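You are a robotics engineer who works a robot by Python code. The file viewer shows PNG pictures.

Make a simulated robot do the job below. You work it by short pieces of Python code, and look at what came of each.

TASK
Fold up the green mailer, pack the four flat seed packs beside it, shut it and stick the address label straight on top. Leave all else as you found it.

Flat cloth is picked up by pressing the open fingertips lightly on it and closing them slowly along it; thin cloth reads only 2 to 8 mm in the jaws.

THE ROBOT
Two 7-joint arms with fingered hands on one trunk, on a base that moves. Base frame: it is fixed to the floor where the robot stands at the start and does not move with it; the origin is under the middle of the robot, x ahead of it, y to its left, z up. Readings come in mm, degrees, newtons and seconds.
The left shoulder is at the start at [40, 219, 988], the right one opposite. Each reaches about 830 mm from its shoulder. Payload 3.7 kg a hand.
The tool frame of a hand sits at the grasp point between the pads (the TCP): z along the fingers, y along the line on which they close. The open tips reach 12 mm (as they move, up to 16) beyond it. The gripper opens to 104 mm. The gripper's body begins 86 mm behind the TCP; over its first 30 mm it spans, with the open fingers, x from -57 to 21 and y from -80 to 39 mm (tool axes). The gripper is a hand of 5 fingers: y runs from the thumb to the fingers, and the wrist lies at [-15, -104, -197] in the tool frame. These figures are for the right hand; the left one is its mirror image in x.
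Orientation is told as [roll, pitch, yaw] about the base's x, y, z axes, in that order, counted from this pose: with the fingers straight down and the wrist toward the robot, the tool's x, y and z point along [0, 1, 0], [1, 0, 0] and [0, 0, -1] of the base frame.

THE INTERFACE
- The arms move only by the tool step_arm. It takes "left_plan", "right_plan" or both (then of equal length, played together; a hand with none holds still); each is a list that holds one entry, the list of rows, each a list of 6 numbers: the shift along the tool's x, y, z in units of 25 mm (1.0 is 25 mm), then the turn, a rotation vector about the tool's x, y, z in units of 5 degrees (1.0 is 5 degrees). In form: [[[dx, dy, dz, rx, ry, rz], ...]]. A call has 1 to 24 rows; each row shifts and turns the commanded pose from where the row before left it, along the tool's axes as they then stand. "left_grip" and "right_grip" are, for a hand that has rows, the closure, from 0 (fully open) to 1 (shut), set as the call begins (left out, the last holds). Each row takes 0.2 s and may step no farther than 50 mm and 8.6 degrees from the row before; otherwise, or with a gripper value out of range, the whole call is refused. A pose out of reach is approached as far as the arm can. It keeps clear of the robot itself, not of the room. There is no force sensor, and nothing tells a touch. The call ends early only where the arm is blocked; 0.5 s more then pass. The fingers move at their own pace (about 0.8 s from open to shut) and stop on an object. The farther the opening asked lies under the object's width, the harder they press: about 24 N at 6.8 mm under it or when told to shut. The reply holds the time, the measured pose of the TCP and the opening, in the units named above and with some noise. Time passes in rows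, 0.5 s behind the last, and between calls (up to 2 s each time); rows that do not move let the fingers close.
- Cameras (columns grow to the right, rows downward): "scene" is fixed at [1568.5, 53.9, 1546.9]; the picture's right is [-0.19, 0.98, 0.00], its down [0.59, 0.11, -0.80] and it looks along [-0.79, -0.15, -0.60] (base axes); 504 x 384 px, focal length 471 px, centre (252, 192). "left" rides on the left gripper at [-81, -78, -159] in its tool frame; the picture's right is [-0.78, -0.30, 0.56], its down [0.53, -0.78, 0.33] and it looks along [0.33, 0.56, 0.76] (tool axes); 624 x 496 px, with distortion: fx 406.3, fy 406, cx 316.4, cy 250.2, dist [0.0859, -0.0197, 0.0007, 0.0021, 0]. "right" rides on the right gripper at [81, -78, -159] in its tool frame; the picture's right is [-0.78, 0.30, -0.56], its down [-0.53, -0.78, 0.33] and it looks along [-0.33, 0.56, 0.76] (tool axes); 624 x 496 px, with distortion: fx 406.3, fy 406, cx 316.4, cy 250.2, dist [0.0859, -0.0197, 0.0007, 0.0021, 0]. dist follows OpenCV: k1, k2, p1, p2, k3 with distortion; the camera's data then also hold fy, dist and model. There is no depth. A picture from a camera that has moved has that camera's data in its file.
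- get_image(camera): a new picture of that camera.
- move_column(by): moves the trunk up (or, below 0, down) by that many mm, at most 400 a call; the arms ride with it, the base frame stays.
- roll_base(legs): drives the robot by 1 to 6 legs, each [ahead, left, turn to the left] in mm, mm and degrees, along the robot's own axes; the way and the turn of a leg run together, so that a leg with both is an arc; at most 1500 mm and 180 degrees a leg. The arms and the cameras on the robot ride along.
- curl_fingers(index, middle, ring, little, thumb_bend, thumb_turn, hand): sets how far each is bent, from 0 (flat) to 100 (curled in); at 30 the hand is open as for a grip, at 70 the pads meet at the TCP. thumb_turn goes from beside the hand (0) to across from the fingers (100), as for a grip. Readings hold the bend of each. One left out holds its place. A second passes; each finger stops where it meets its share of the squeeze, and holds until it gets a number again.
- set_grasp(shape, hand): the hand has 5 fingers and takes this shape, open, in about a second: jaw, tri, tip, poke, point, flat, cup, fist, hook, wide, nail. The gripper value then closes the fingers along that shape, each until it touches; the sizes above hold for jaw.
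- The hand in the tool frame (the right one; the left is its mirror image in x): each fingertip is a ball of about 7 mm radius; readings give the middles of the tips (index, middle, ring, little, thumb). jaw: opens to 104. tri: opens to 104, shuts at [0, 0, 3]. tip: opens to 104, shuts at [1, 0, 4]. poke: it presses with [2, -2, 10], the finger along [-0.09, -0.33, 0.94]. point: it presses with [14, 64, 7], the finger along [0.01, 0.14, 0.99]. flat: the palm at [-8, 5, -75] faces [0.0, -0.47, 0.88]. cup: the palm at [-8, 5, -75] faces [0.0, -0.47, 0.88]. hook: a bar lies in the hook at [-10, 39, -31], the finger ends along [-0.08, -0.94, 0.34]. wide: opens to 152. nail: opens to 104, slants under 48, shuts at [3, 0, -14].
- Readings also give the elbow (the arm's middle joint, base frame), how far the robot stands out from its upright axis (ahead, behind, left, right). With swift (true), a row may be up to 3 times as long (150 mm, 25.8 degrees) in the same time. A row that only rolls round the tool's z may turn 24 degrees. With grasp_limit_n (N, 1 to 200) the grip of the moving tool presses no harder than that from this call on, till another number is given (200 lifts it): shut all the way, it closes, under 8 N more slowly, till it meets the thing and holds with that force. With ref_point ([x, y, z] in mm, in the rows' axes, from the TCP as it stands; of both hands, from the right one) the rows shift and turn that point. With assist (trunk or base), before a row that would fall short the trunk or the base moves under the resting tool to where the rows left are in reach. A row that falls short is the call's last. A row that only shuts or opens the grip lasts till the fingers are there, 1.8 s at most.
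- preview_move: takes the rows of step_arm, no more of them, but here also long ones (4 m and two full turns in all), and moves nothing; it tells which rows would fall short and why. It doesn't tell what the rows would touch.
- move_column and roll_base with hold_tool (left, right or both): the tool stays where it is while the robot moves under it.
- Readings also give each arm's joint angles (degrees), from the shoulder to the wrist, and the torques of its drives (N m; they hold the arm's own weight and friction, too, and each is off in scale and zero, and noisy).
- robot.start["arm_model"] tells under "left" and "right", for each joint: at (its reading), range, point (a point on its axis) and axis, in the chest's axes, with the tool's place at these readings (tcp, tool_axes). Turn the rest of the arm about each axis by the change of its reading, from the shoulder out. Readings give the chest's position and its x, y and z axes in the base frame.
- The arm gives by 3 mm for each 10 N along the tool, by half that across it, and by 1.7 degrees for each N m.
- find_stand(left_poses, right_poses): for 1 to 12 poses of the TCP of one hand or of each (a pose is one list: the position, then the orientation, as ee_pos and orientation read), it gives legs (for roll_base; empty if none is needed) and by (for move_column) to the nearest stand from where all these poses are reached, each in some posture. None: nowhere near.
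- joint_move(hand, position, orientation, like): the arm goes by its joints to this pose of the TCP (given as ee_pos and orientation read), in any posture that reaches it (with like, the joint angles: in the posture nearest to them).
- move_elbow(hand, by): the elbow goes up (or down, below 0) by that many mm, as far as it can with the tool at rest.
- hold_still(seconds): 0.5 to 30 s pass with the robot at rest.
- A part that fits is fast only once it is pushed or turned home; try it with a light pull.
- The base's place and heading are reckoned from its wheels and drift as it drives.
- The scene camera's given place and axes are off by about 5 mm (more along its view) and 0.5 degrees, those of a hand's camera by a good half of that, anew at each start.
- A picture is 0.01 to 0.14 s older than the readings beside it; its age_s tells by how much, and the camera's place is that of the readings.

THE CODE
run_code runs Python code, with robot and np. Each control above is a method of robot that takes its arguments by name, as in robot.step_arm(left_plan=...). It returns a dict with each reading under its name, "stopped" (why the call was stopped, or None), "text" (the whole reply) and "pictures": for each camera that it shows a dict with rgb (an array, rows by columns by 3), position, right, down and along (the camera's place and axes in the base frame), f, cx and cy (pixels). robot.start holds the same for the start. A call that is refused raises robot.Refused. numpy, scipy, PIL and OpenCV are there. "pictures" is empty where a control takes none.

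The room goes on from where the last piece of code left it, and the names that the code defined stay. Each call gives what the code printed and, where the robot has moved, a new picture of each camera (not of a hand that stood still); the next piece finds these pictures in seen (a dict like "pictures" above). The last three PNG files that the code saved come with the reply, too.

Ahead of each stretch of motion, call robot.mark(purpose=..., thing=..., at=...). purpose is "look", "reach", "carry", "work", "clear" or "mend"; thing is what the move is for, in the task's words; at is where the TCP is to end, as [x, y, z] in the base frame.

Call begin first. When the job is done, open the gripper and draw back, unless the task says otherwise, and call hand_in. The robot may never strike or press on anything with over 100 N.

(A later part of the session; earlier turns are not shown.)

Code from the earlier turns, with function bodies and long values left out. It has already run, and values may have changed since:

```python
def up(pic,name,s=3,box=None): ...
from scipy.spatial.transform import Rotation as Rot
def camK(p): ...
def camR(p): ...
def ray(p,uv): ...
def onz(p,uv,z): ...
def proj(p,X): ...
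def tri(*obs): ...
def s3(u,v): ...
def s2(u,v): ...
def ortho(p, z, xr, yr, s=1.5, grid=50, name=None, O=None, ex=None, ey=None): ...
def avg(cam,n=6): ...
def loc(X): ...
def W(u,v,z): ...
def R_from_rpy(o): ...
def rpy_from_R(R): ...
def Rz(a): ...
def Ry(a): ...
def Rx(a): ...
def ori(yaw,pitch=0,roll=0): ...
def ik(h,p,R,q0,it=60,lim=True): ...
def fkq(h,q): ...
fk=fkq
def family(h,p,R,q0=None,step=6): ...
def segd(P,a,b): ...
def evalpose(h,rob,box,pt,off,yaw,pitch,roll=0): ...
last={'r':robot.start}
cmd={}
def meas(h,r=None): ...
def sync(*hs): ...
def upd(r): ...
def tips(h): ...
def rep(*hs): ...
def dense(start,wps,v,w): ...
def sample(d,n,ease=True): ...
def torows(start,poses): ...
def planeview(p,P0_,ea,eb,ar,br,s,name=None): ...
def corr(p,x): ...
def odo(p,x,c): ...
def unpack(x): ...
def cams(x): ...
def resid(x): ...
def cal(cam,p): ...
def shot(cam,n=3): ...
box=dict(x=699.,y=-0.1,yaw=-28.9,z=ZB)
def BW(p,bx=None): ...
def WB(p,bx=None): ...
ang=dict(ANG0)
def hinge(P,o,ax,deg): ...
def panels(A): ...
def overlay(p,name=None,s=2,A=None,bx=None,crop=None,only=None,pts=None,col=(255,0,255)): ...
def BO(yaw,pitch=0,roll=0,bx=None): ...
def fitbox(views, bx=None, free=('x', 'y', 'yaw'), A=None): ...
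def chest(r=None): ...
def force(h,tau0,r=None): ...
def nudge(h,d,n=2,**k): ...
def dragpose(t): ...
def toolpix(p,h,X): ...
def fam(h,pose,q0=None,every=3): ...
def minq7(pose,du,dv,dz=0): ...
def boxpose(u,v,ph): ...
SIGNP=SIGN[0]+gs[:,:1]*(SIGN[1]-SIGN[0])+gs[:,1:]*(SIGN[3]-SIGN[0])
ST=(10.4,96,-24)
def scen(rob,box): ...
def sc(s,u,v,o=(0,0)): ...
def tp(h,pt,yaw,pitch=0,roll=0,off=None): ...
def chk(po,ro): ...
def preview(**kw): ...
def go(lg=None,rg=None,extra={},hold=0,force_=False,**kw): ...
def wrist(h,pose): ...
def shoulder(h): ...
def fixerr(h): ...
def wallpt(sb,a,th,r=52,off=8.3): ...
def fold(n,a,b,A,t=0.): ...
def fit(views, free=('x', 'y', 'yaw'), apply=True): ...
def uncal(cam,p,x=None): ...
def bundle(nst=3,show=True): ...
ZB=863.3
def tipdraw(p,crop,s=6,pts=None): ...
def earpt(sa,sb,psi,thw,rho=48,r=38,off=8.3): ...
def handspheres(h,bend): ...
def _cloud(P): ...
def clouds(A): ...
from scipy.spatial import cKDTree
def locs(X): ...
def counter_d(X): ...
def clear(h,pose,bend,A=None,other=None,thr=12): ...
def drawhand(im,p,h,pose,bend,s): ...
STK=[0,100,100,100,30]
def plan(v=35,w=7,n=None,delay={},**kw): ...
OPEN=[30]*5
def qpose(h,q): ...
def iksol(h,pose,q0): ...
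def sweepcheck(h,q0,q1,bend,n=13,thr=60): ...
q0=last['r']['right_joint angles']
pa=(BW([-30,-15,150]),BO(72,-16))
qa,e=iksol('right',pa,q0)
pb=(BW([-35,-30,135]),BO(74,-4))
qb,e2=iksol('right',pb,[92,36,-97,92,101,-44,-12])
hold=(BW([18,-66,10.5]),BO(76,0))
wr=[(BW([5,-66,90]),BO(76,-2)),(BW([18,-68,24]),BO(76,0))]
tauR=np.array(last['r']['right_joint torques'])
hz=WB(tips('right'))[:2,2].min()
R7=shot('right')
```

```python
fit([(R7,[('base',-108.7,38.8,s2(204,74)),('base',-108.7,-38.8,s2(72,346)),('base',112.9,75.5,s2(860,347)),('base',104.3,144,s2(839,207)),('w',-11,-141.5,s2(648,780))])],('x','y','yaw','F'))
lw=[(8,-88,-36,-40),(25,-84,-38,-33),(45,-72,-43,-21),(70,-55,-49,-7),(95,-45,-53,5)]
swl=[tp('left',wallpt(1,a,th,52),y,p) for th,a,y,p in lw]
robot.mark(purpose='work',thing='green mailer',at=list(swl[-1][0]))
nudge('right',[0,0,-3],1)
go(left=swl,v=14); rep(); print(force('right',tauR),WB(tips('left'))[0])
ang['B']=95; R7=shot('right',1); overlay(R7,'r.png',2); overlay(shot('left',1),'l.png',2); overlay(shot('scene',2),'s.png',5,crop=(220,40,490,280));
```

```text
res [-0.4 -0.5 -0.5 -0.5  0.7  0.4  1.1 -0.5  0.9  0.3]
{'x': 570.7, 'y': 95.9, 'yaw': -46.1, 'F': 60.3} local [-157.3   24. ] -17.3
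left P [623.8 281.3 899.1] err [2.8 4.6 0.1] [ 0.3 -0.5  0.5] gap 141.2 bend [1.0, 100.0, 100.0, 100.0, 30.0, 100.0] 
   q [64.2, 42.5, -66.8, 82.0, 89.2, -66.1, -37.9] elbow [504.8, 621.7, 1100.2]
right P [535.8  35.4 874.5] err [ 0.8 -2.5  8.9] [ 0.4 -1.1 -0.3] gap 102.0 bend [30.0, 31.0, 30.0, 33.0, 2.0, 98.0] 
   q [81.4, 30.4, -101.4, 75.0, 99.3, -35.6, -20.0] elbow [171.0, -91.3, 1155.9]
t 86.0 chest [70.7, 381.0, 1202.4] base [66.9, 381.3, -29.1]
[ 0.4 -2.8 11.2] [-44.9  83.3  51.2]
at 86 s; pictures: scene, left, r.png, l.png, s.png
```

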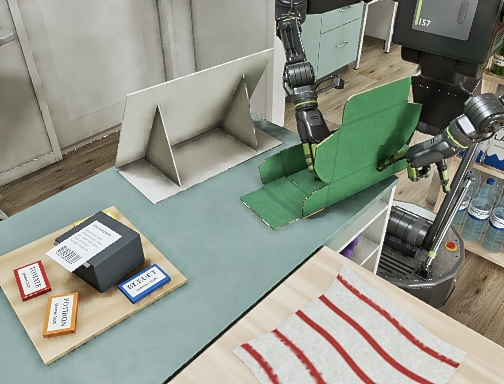

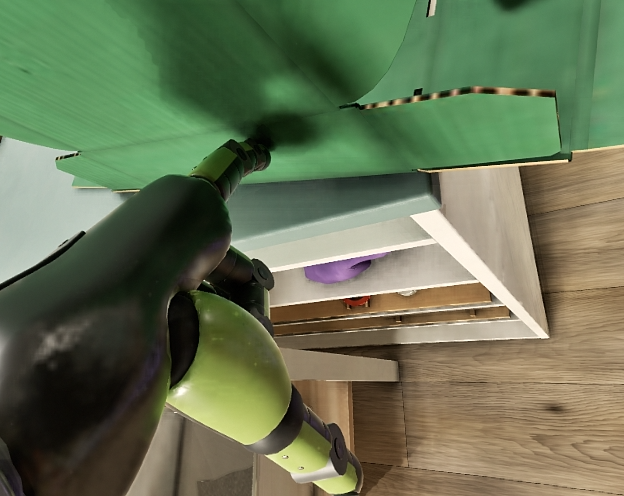

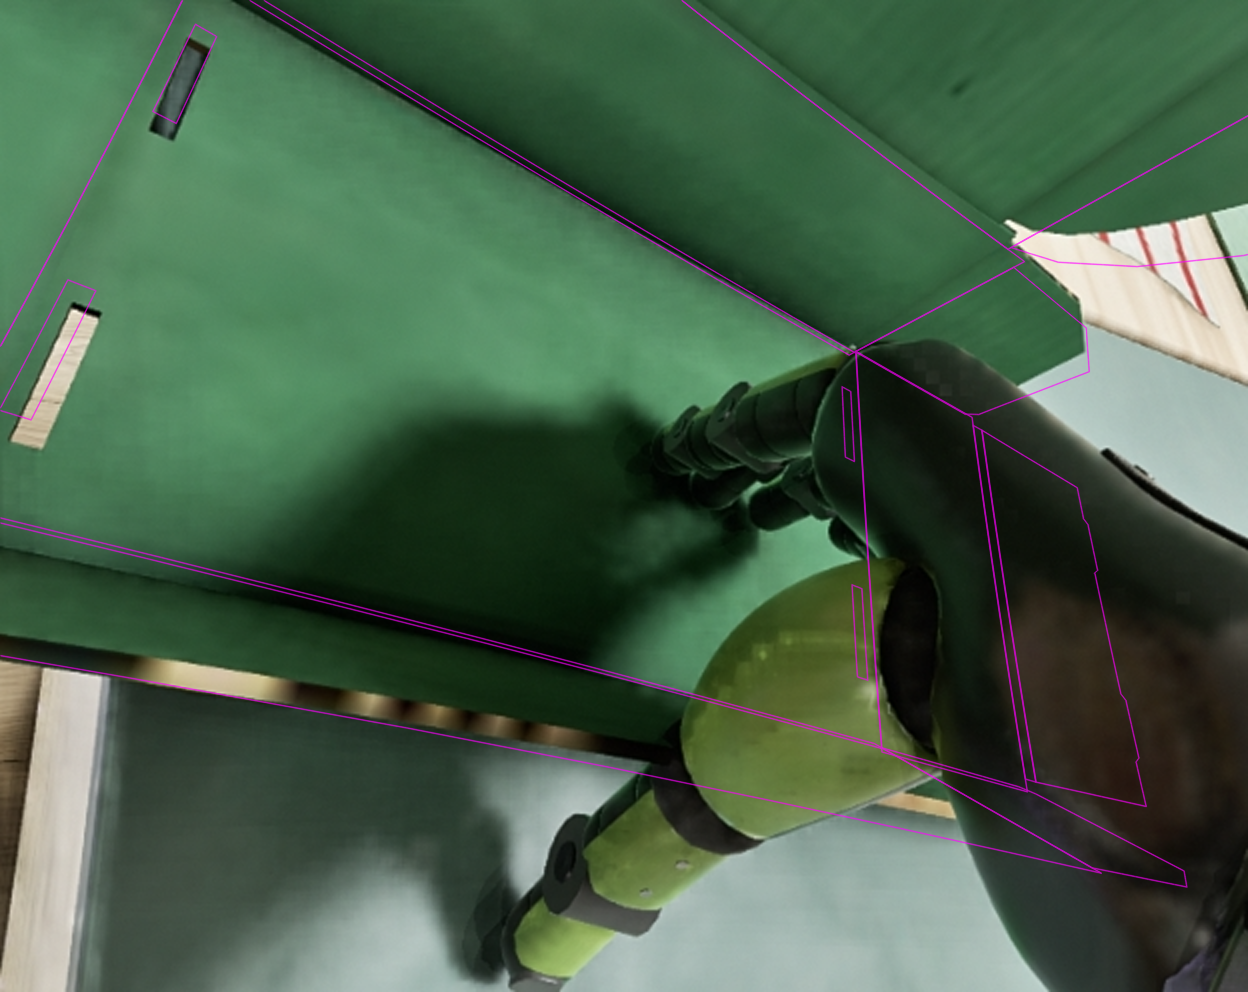

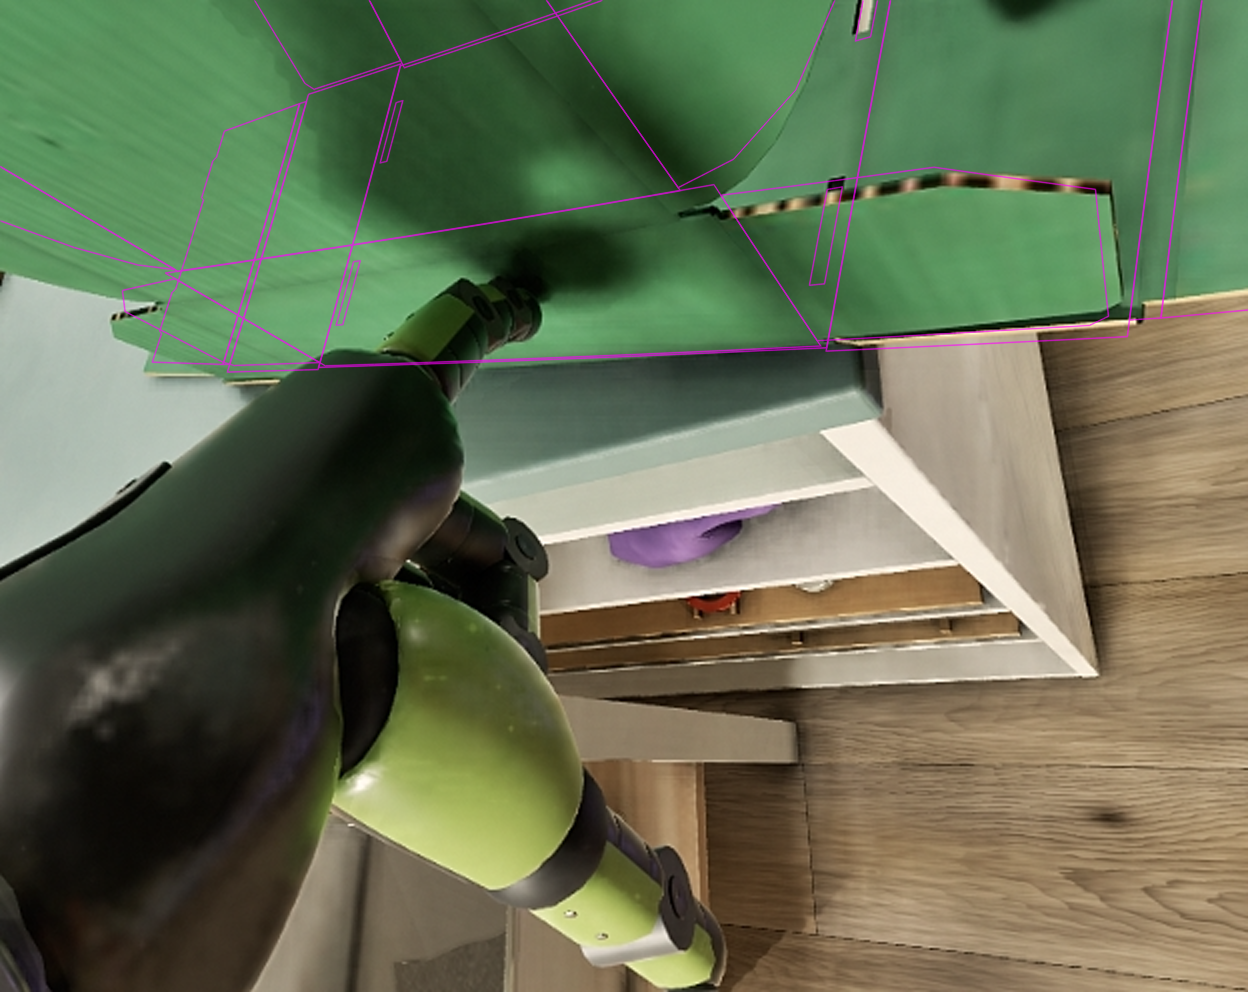

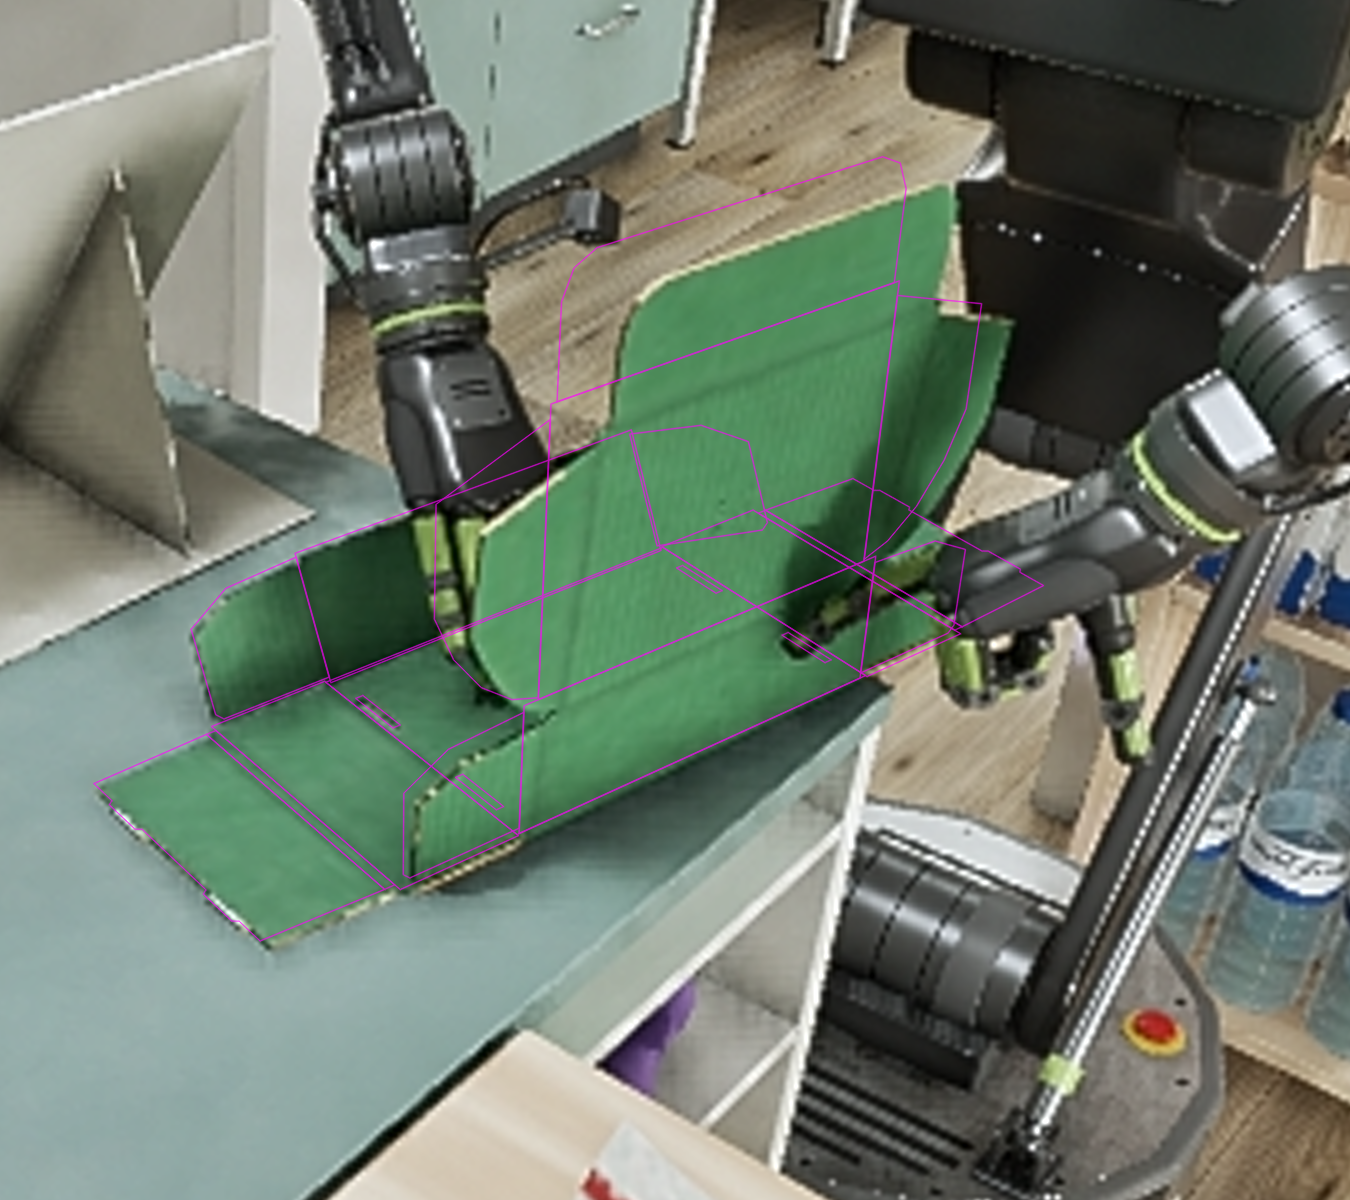

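```python
L7=shot('left',2)
fit([(R7,[('base',-108.7,38.8,s2(180,89)),('base',-108.7,-38.8,s2(56,377)),('w',104.3,143,s2(1006,222))]),(L7,[('o',-184.3,74.5,s2(1142,321)),('w',-104.3,143,s2(680,214)),('e',-180.8,124,s2(1110,187)),('e',180.8,124,s2(112,318))])],('x','y','yaw','B'))
def about(h,pt,M):
    P,R=cmd[h]; return (pt+M@(P-pt),M@R)
ax=cmd['right'][1][:,0]; pr=about('right',tips('right')[1],Rot.from_rotvec(ax*np.radians(3.0)).as_matrix())
print('thumb z change',(pr[0]+pr[1]@[0,-60,2]-cmd['right'][0]-cmd['right'][1]@[0,-60,2]))
```

```text
res [-0.8 -0.7 -1.3 -2.1 -1.9 -0.3 -2.9 -6.3 -0.4 -2.9 -4.2  0.6  3.   7.5]
{'x': 569.9, 'y': 93.7, 'yaw': -44.6, 'B': 88.1} local [-157.    21.8] -15.8
thumb z change [-0.2 -0.1  6.1]
at 86 s; pictures: none, as the robot has not moved
```

```python
lw=[(105,-42,-54,8),(122,-40,-55,13),(137,-40,-55,17)]
swl=[tp('left',wallpt(1,a,th,53),y,p) for th,a,y,p in lw]
robot.mark(purpose='work',thing='green mailer',at=list(swl[-1][0]))
go(right=[(pr[0]+[0,0,.5],pr[1])],left=swl,v=11,delay={'left':1}); rep(); print(force('right',tauR),WB(tips('left'))[0],WB(tips('right'))[:,2])
ang['B']=133; R7=shot('right',1); L7=shot('left',1); S7=shot('scene',2); overlay(R7,'r.png',2); overlay(L7,'l.png',2); overlay(S7,'s.png',5,crop=(220,40,490,280));
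```

```text
left P [597.9 247.7 909.3] err [ 1.5  1.4 -0. ] [-0.5 -0.3  0.4] gap 141.7 bend [0.0, 100.0, 100.0, 100.0, 30.0, 100.0] 
   q [70.6, 33.4, -72.4, 80.8, 81.7, -75.2, -26.6] elbow [515.9, 563.8, 1117.1]
right P [535.4  36.7 876.3] err [ 0.6 -1.1  7.2] [ 0.6 -1.4 -0.4] gap 100.1 bend [30.0, 30.0, 30.0, 30.0, 0.0, 97.0] 
   q [82.7, 28.8, -102.2, 73.9, 99.1, -38.4, -18.6] elbow [179.3, -87.9, 1162.2]
t 87.7 chest [69.3, 380.4, 1201.3] base [66.8, 381.4, -29.1]
[ 0.5 -0.4  8.3] [-32.8  46.1  42. ] [ 8.8  7.9 11.7 30.7 15.1]
at 88 s; pictures: scene, left, r.png, l.png, s.png
```

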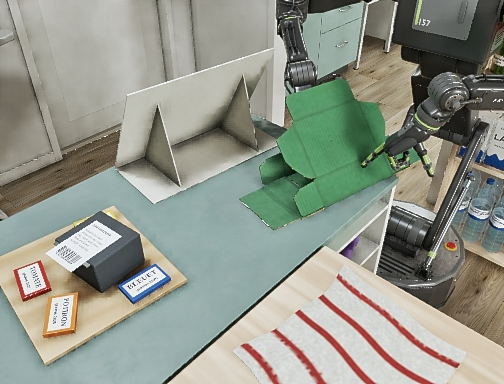

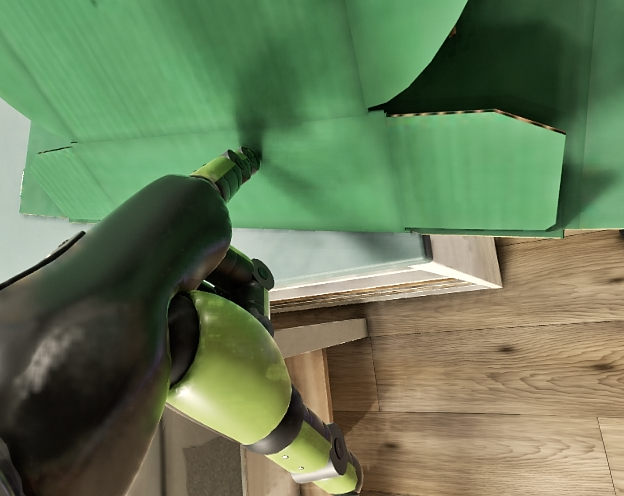

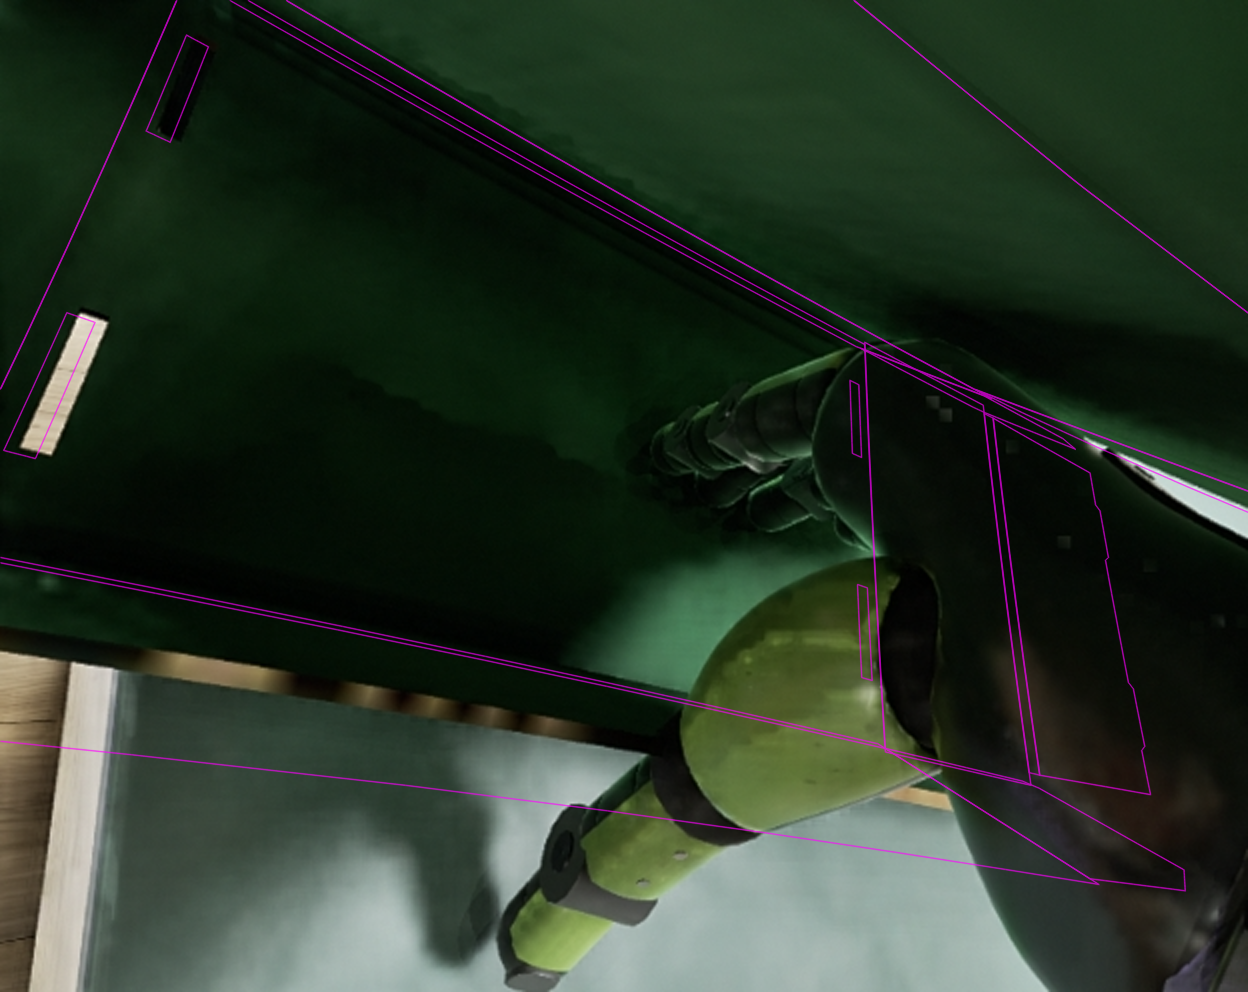

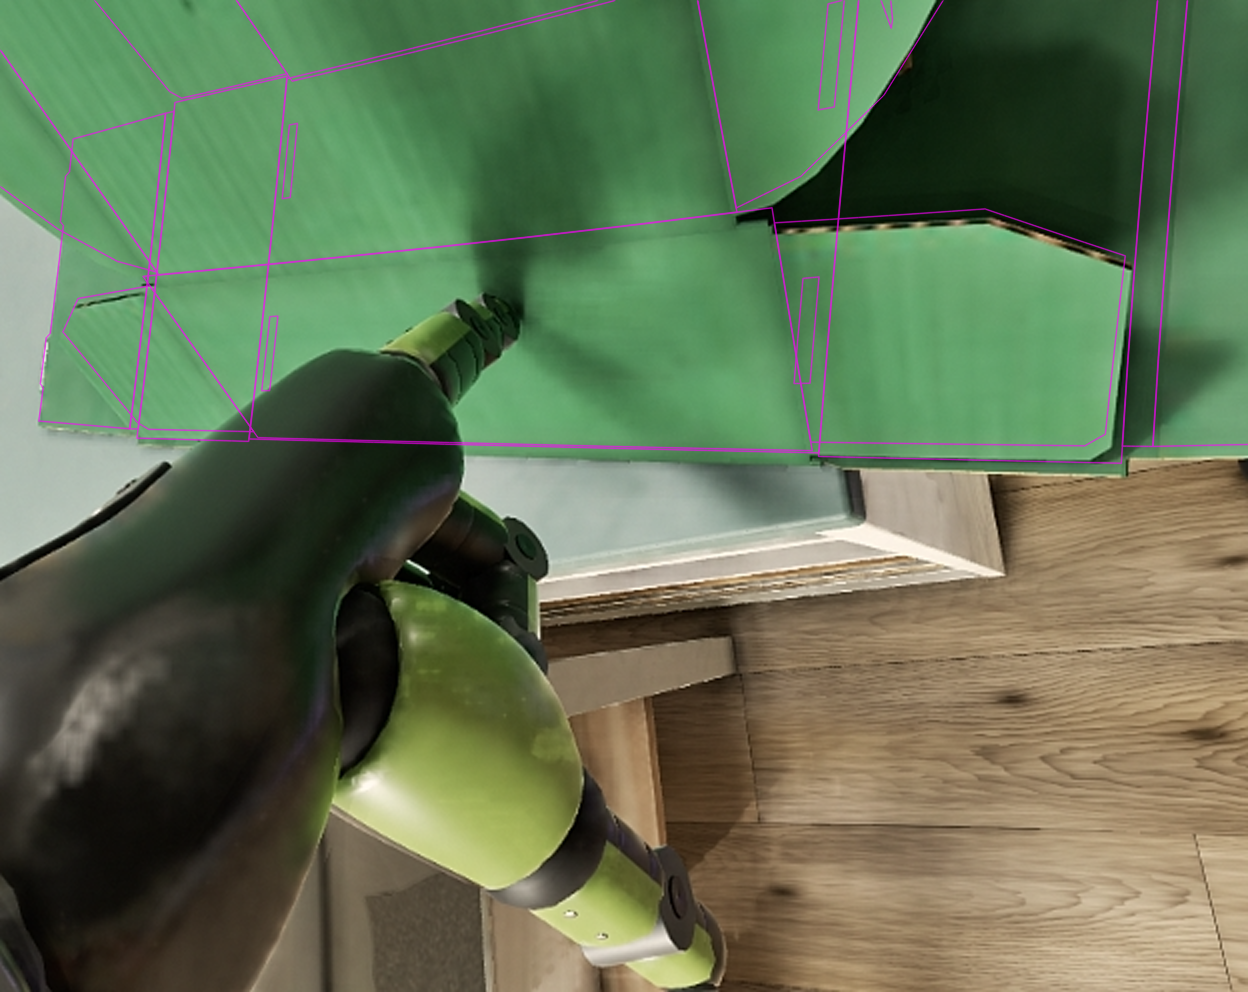

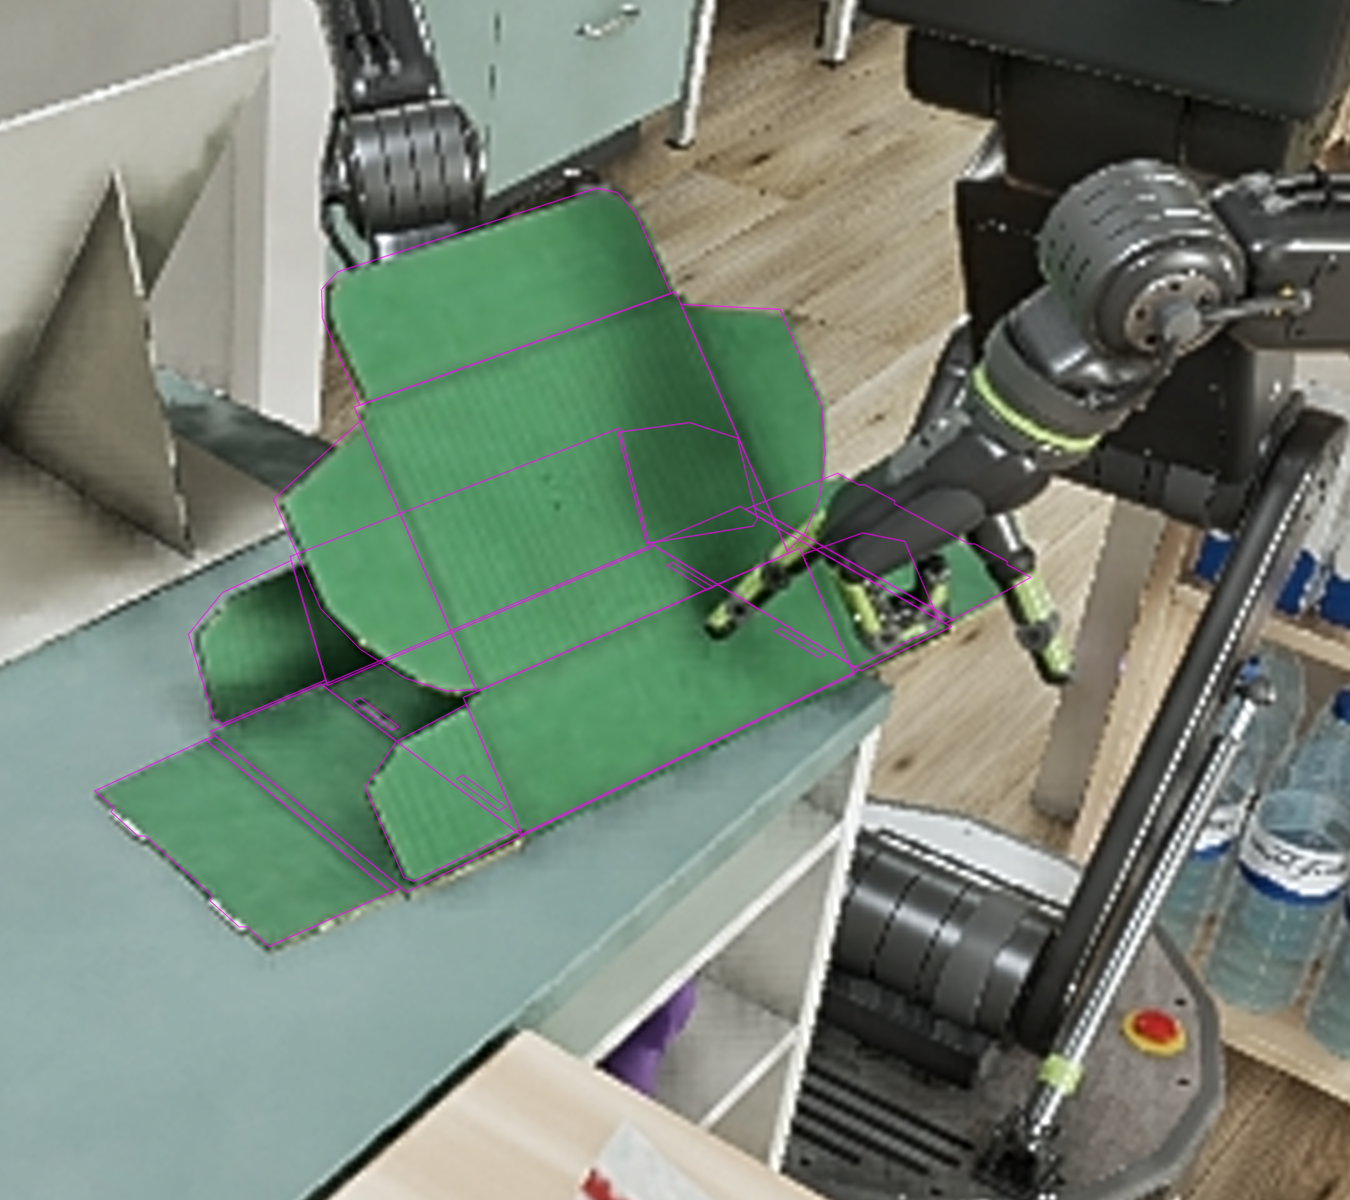

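```python
import inspect
print(box, ang)
rep('left','right')
```

```text
{'x': 569.8800231053548, 'y': 93.73047401510871, 'yaw': -44.57749271852395, 'z': 863.3} {'F': 60.32724442433268, 'B': 133, 'eFN': 71.89651346949033, 'eFF': -0.28041475964161394, 'eBN': 0, 'eBF': 0, 'oN': 0, 'rN': 0, 'iN': 0, 'oF': 0, 'rF': 0, 'iF': 0, 'lid': 0, 'dN': 0, 'dF': 0, 'tuck': 0}
left P [597.9 247.7 909.3] err [ 1.5  1.4 -0. ] [-0.5 -0.3  0.4] gap 141.7 bend [0.0, 100.0, 100.0, 100.0, 30.0, 100.0] 
   q [70.6, 33.4, -72.4, 80.8, 81.7, -75.2, -26.6] elbow [515.9, 563.8, 1117.1]
right P [535.4  36.7 876.3] err [ 0.6 -1.1  7.2] [ 0.6 -1.4 -0.4] gap 100.1 bend [30.0, 30.0, 30.0, 30.0, 0.0, 97.0] 
   q [82.7, 28.8, -102.2, 73.9, 99.1, -38.4, -18.6] elbow [179.3, -87.9, 1162.2]
t 87.7 chest [69.3, 380.4, 1201.3] base [66.8, 381.4, -29.1]
at 88 s; pictures: none, as the robot has not moved
```

```python
ps=shot('scene'); pl=shot('left'); pr=shot('right')
overlay(ps,'a.png',s=5,crop=(220,40,490,280))
overlay(pl,'b.png',s=2); overlay(pr,'c.png',s=2)
```

```text
at 88 s; pictures: a.png, b.png, c.png
```

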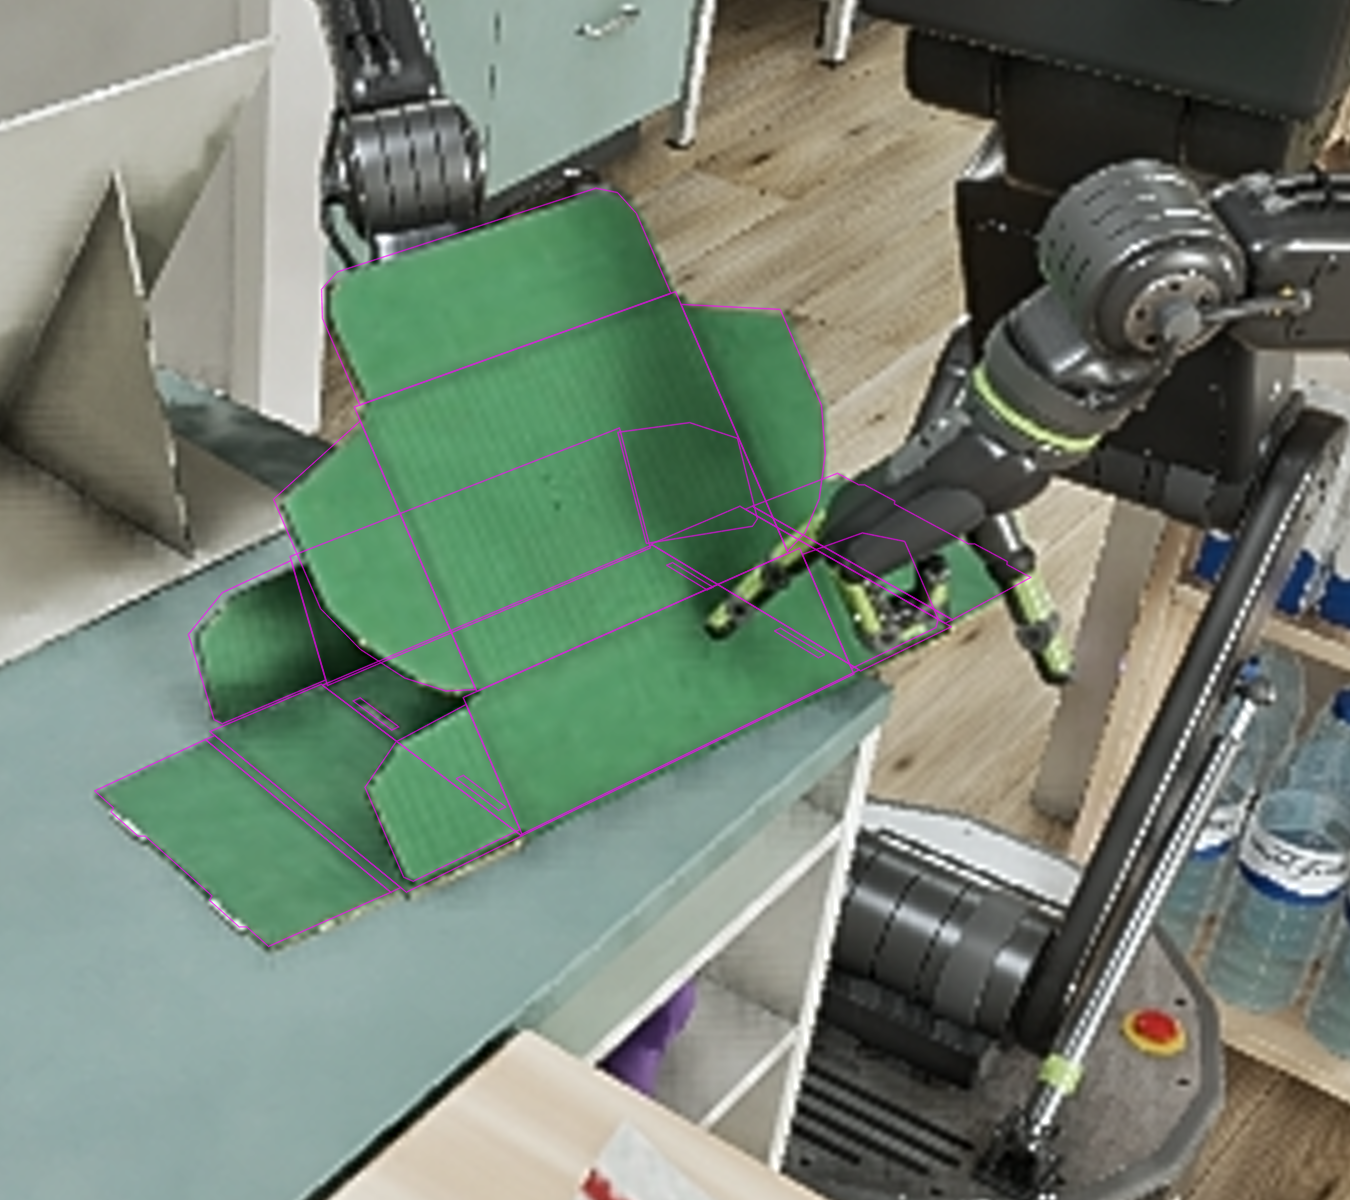

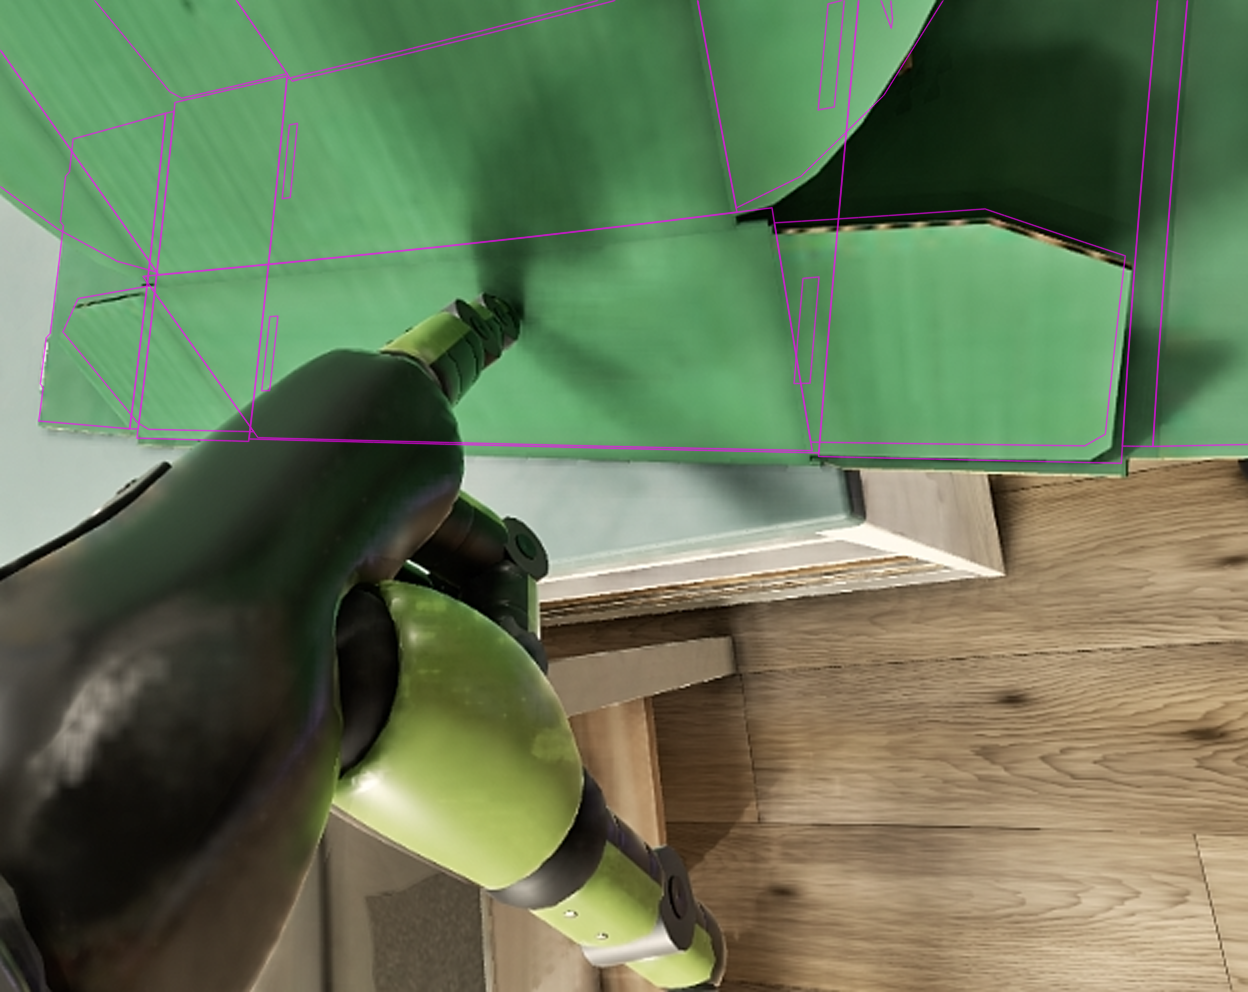

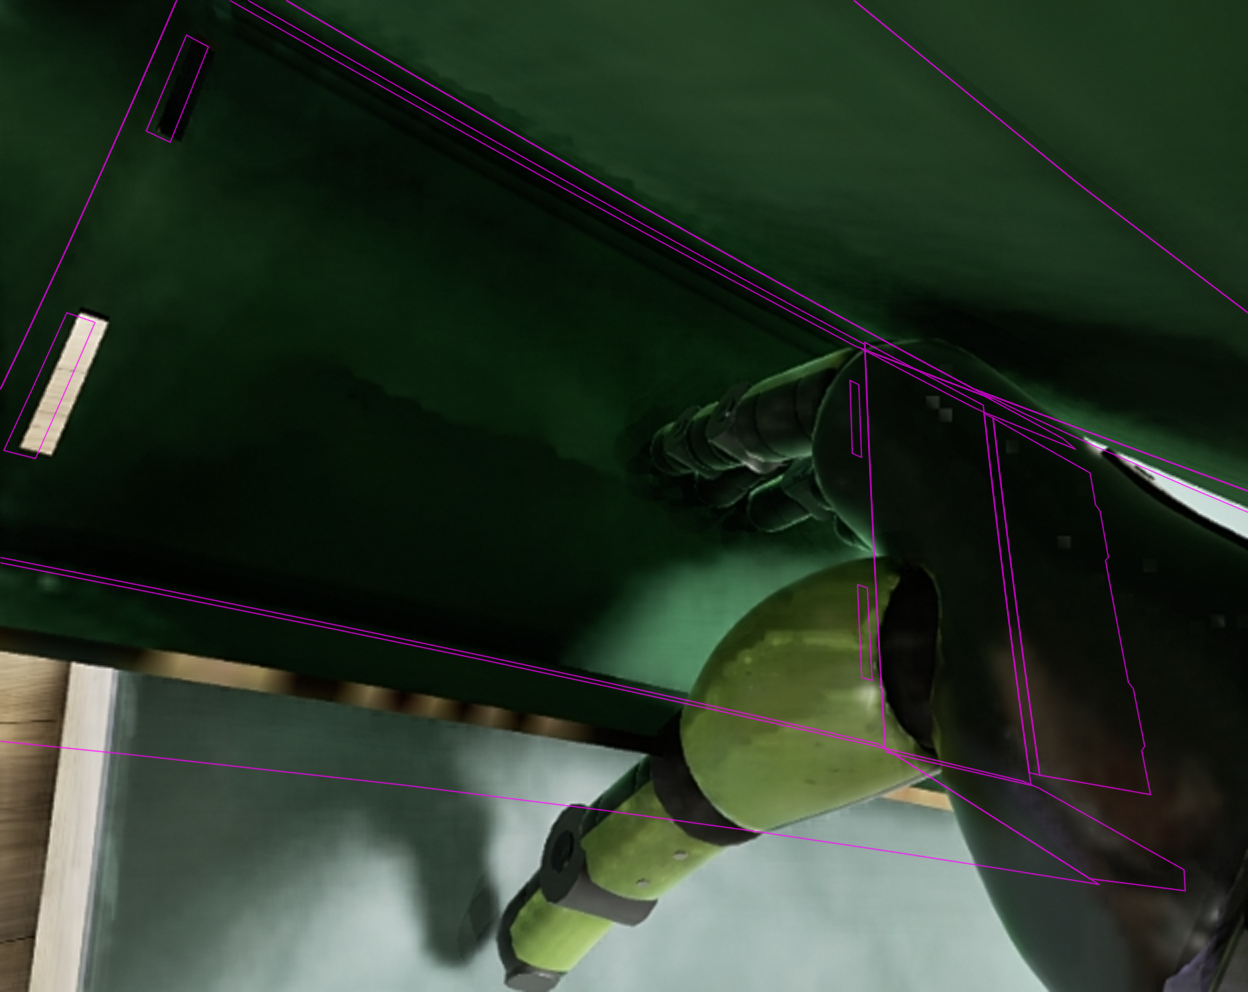

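```python
print(STK,ST)
oth=(meas('right'),[30,30,30,30,0])
for thw in (65,72):
  print('wall',thw)
  for psi,yaw,pit in [(0,-57,15),(30,-50,15),(60,-42,15),(90,-35,15),(110,-30,15),(130,-30,15),(130,-20,15),(130,-30,0),(130,-20,0)]:
    A={**ang,'B':thw,'eBN':psi}; pt=earpt(-1,1,psi,thw); po=tp('left',pt,yaw,pit)
    print(psi,yaw,pit,pt.round(),clear('left',po,STK,A,oth), round(np.linalg.norm(wrist('left',po)-shoulder('left'))) if True else '')
```

```text
[0, 100, 100, 100, 30] (10.4, 96, -24)
wall 65
0 -57 15 [-161.   97.   30.] ['index2~eBN -0'] 403
30 -50 15 [-158.   74.   40.] ['index3~eBN -0', 'palm~dN 5'] 376
60 -42 15 [-144.   56.   49.] ['index3~eBN -0', 'palm~dN -9'] 362
90 -35 15 [-121.   46.   54.] ['index3~eBN -0', 'palm~dN -12'] 365
110 -30 15 [-104.   46.   54.] ['index3~eBN -0', 'palm~dN -10'] 371
130 -30 15 [-88.  51.  51.] ['index3~eBN -0', 'palm~lid -1', 'palm~dN -16'] 388
130 -20 15 [-88.  51.  51.] ['index3~eBN -0', 'palm~dN -10'] 370
130 -30 0 [-88.  51.  51.] ['index3~eBN -0', 'palm~dN -16'] 363
130 -20 0 [-88.  51.  51.] ['index3~eBN -0', 'palm~dN -13'] 338
wall 72
0 -57 15 [-161.   93.   32.] ['index3~eBN -0'] 401
30 -50 15 [-158.   69.   40.] ['index3~eBN -0'] 375
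60 -42 15 [-144.   50.   47.] ['index3~eBN -0', 'palm~dN -5'] 361
90 -35 15 [-121.   40.   50.] ['index3~eBN -0', 'ring1~dN -10'] 364
110 -30 15 [-104.   40.   50.] ['index3~eBN -0', 'palm~dN -14'] 370
130 -30 15 [-88.  45.  48.] ['index3~eBN -0', 'palm~lid 2', 'cuff~dN -19'] 387
130 -20 15 [-88.  45.  48.] ['index3~eBN -0', 'palm~dN -19'] 369
130 -30 0 [-88.  45.  48.] ['index3~eBN -0', 'palm~dN -12'] 362
130 -20 0 [-88.  45.  48.] ['index3~eBN -0', 'palm~dN -9'] 338
at 88 s; pictures: none, as the robot has not moved
```

```python
def mind(h,pose,bend,A,skip=(),cl=None,other=None):
    P,r,nm=handspheres(h,bend); X=pose[0]+P@pose[1].T; Xb=WB(X); best=(1e9,'')
    cl=cl or {k:cKDTree(c) for k,c in clouds(A).items()}
    for k,t in cl.items():
        d=t.query(Xb)[0]-r-1.3
        for kk,pn in skip:
            if kk==k: d=np.where(np.char.startswith(nm,pn),1e9,d)
        i=np.argmin(d); best=min(best,(d[i],nm[i]+'~'+k))
    d=counter_d(X)-r; i=np.argmin(d); best=min(best,(d[i],nm[i]+'~counter'))
    return best
res=[]
CL={(thw,psi):{k:cKDTree(c) for k,c in clouds({**ang,'B':thw,'eBN':psi}).items()} for thw in(68,78) for psi in (90,130)}
for yaw in (-40,-30,-20,-10,0,10):
  for pit in (-30,-20,-10,0,10,20):
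    for roll in (-60,-40,-20,0,20,40,60):
      m=min(mind('left',tp('left',earpt(-1,1,psi,thw,rho=52,r=36),yaw,pit,roll),STK,None,skip=[('eBN','index')],cl=CL[(thw,psi)]) for thw,psi in CL)
      res.append((round(m[0],1),m[1],yaw,pit,roll))
res.sort(reverse=True)
for x in res[:25]: print(x)
```

```text
(np.float64(31.3), 'little1~dN', 10, 20, 40)
(np.float64(31.3), 'index1~eFN', 0, 20, 60)
(np.float64(29.7), 'index1~eFN', 10, 10, 40)
(np.float64(27.4), 'index1~eFN', 0, 10, 60)
(np.float64(25.1), 'ring1~dN', -10, 20, 60)
(np.float64(25.0), 'little1~dN', -10, 0, 60)
(np.float64(23.4), 'index1~eFN', 0, 0, 60)
(np.float64(22.6), 'ring1~dN', -10, 10, 60)
(np.float64(22.3), 'thumb2~iN', 0, 0, 40)
(np.float64(22.2), 'thumb2~iN', 10, 0, 40)
(np.float64(21.1), 'little1~dN', 0, 20, 40)
(np.float64(20.8), 'little1~dN', 10, 10, 20)
(np.float64(20.2), 'palm~eFN', 10, 20, 60)
(np.float64(19.0), 'little1~dN', 0, 10, 40)
(np.float64(17.9), 'palm~dN', 10, 10, -40)
(np.float64(16.4), 'little1~dN', -20, -10, 60)
(np.float64(16.3), 'palm~eFN', 10, 10, 60)
(np.float64(15.8), 'ring1~dN', -20, 20, 60)
(np.float64(15.5), 'little1~dN', 10, 20, 20)
(np.float64(14.7), 'thumb2~iN', 10, 0, 20)
(np.float64(14.5), 'palm~dN', 0, 0, 20)
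(np.float64(13.1), 'index1~eFN', 10, 0, 60)
(np.float64(12.0), 'thumb2~iN', -10, -10, 60)
(np.float64(11.7), 'little1~dN', -10, 20, 40)
(np.float64(11.1), 'little1~dN', -20, 0, 60)
at 88 s; pictures: none, as the robot has not moved
```

```python
def chkpath(h,poses,bend,As,other=None,skip=()):
    for po,A in zip(poses,As):
        print(WB(po[0]).round(),clear(h,po,bend,A,other,thr=10))
thw=68
seq=[(0,-52,15,5),(30,-42,15,12),(60,-28,13,22),(90,-15,12,32),(112,-8,10,38),(132,-4,10,40)]
EP=[tp('left',earpt(-1,1,psi,thw+psi*.04,rho=50,r=36),y,p,r_) for psi,y,p,r_ in seq]
chkpath('left',EP,STK,[{**ang,'B':thw+s[0]*.04,'eBN':s[0]} for s in seq],oth)
REL=[tp('left',wallpt(1,-45,110,r=50),-55,17),tp('left',wallpt(1,-65,85,r=46),-55,16),tp('left',wallpt(1,-90,62,r=42,off=12),-55,15),tp('left',earpt(-1,1,0,62,rho=50,r=36,off=13),-54,15,2)]
chkpath('left',REL,STK,[{**ang,'B':t} for t in (110,85,66,66)],oth)
preview(left=REL+EP)
for po in REL+EP: print(iksol('left',po) if False else '',end='')
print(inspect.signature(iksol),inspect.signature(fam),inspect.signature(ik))
```

```text
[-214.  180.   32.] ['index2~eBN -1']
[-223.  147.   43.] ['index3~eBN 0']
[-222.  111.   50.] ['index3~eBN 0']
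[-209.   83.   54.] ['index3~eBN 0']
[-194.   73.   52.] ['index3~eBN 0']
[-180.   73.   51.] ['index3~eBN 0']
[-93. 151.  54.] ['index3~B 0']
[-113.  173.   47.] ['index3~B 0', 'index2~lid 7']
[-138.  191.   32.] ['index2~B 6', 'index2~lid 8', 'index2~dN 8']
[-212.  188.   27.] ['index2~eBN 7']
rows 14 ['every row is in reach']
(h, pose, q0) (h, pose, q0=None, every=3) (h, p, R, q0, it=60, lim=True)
at 88 s; pictures: scene
```

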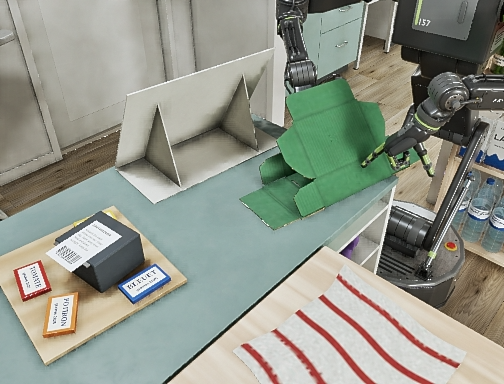

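```python
robot.mark(purpose='reach',thing='near back ear of the green mailer',at=[float(x) for x in REL[-1][0]])
go(left=REL,v=22)
rep('left','right'); print(force('right',tauR))
ps=shot('scene'); pl=shot('left'); pr=shot('right')
ang['B']=66
overlay(ps,'a.png',s=5,crop=(220,40,490,280)); overlay(pl,'b.png',s=2); overlay(pr,'c.png',s=2);
```

```text
left P [550.8 378.9 888.6] err [-0.6  2.4 -1.2] [-0.   0.  -0.1] gap 142.6 bend [0.0, 100.0, 100.0, 100.0, 30.0, 100.0] 
   q [61.2, 59.4, -71.0, 108.6, 81.9, -67.7, -24.9] elbow [476.3, 705.6, 1119.2]
right P [535.4  36.6 876.3] err [ 0.6 -1.2  7.2] [ 0.6 -1.4 -0.3] gap 99.9 bend [30.0, 30.0, 30.0, 30.0, 0.0, 97.0] 
   q [83.0, 28.8, -102.1, 73.9, 99.2, -38.8, -18.5] elbow [178.5, -85.7, 1163.0]
t 90.1 chest [69.2, 383.0, 1198.6] base [66.9, 381.3, -29.1]
[ 0.  -0.3  8.4]
at 90 s; pictures: scene, left, a.png, b.png, c.png
```

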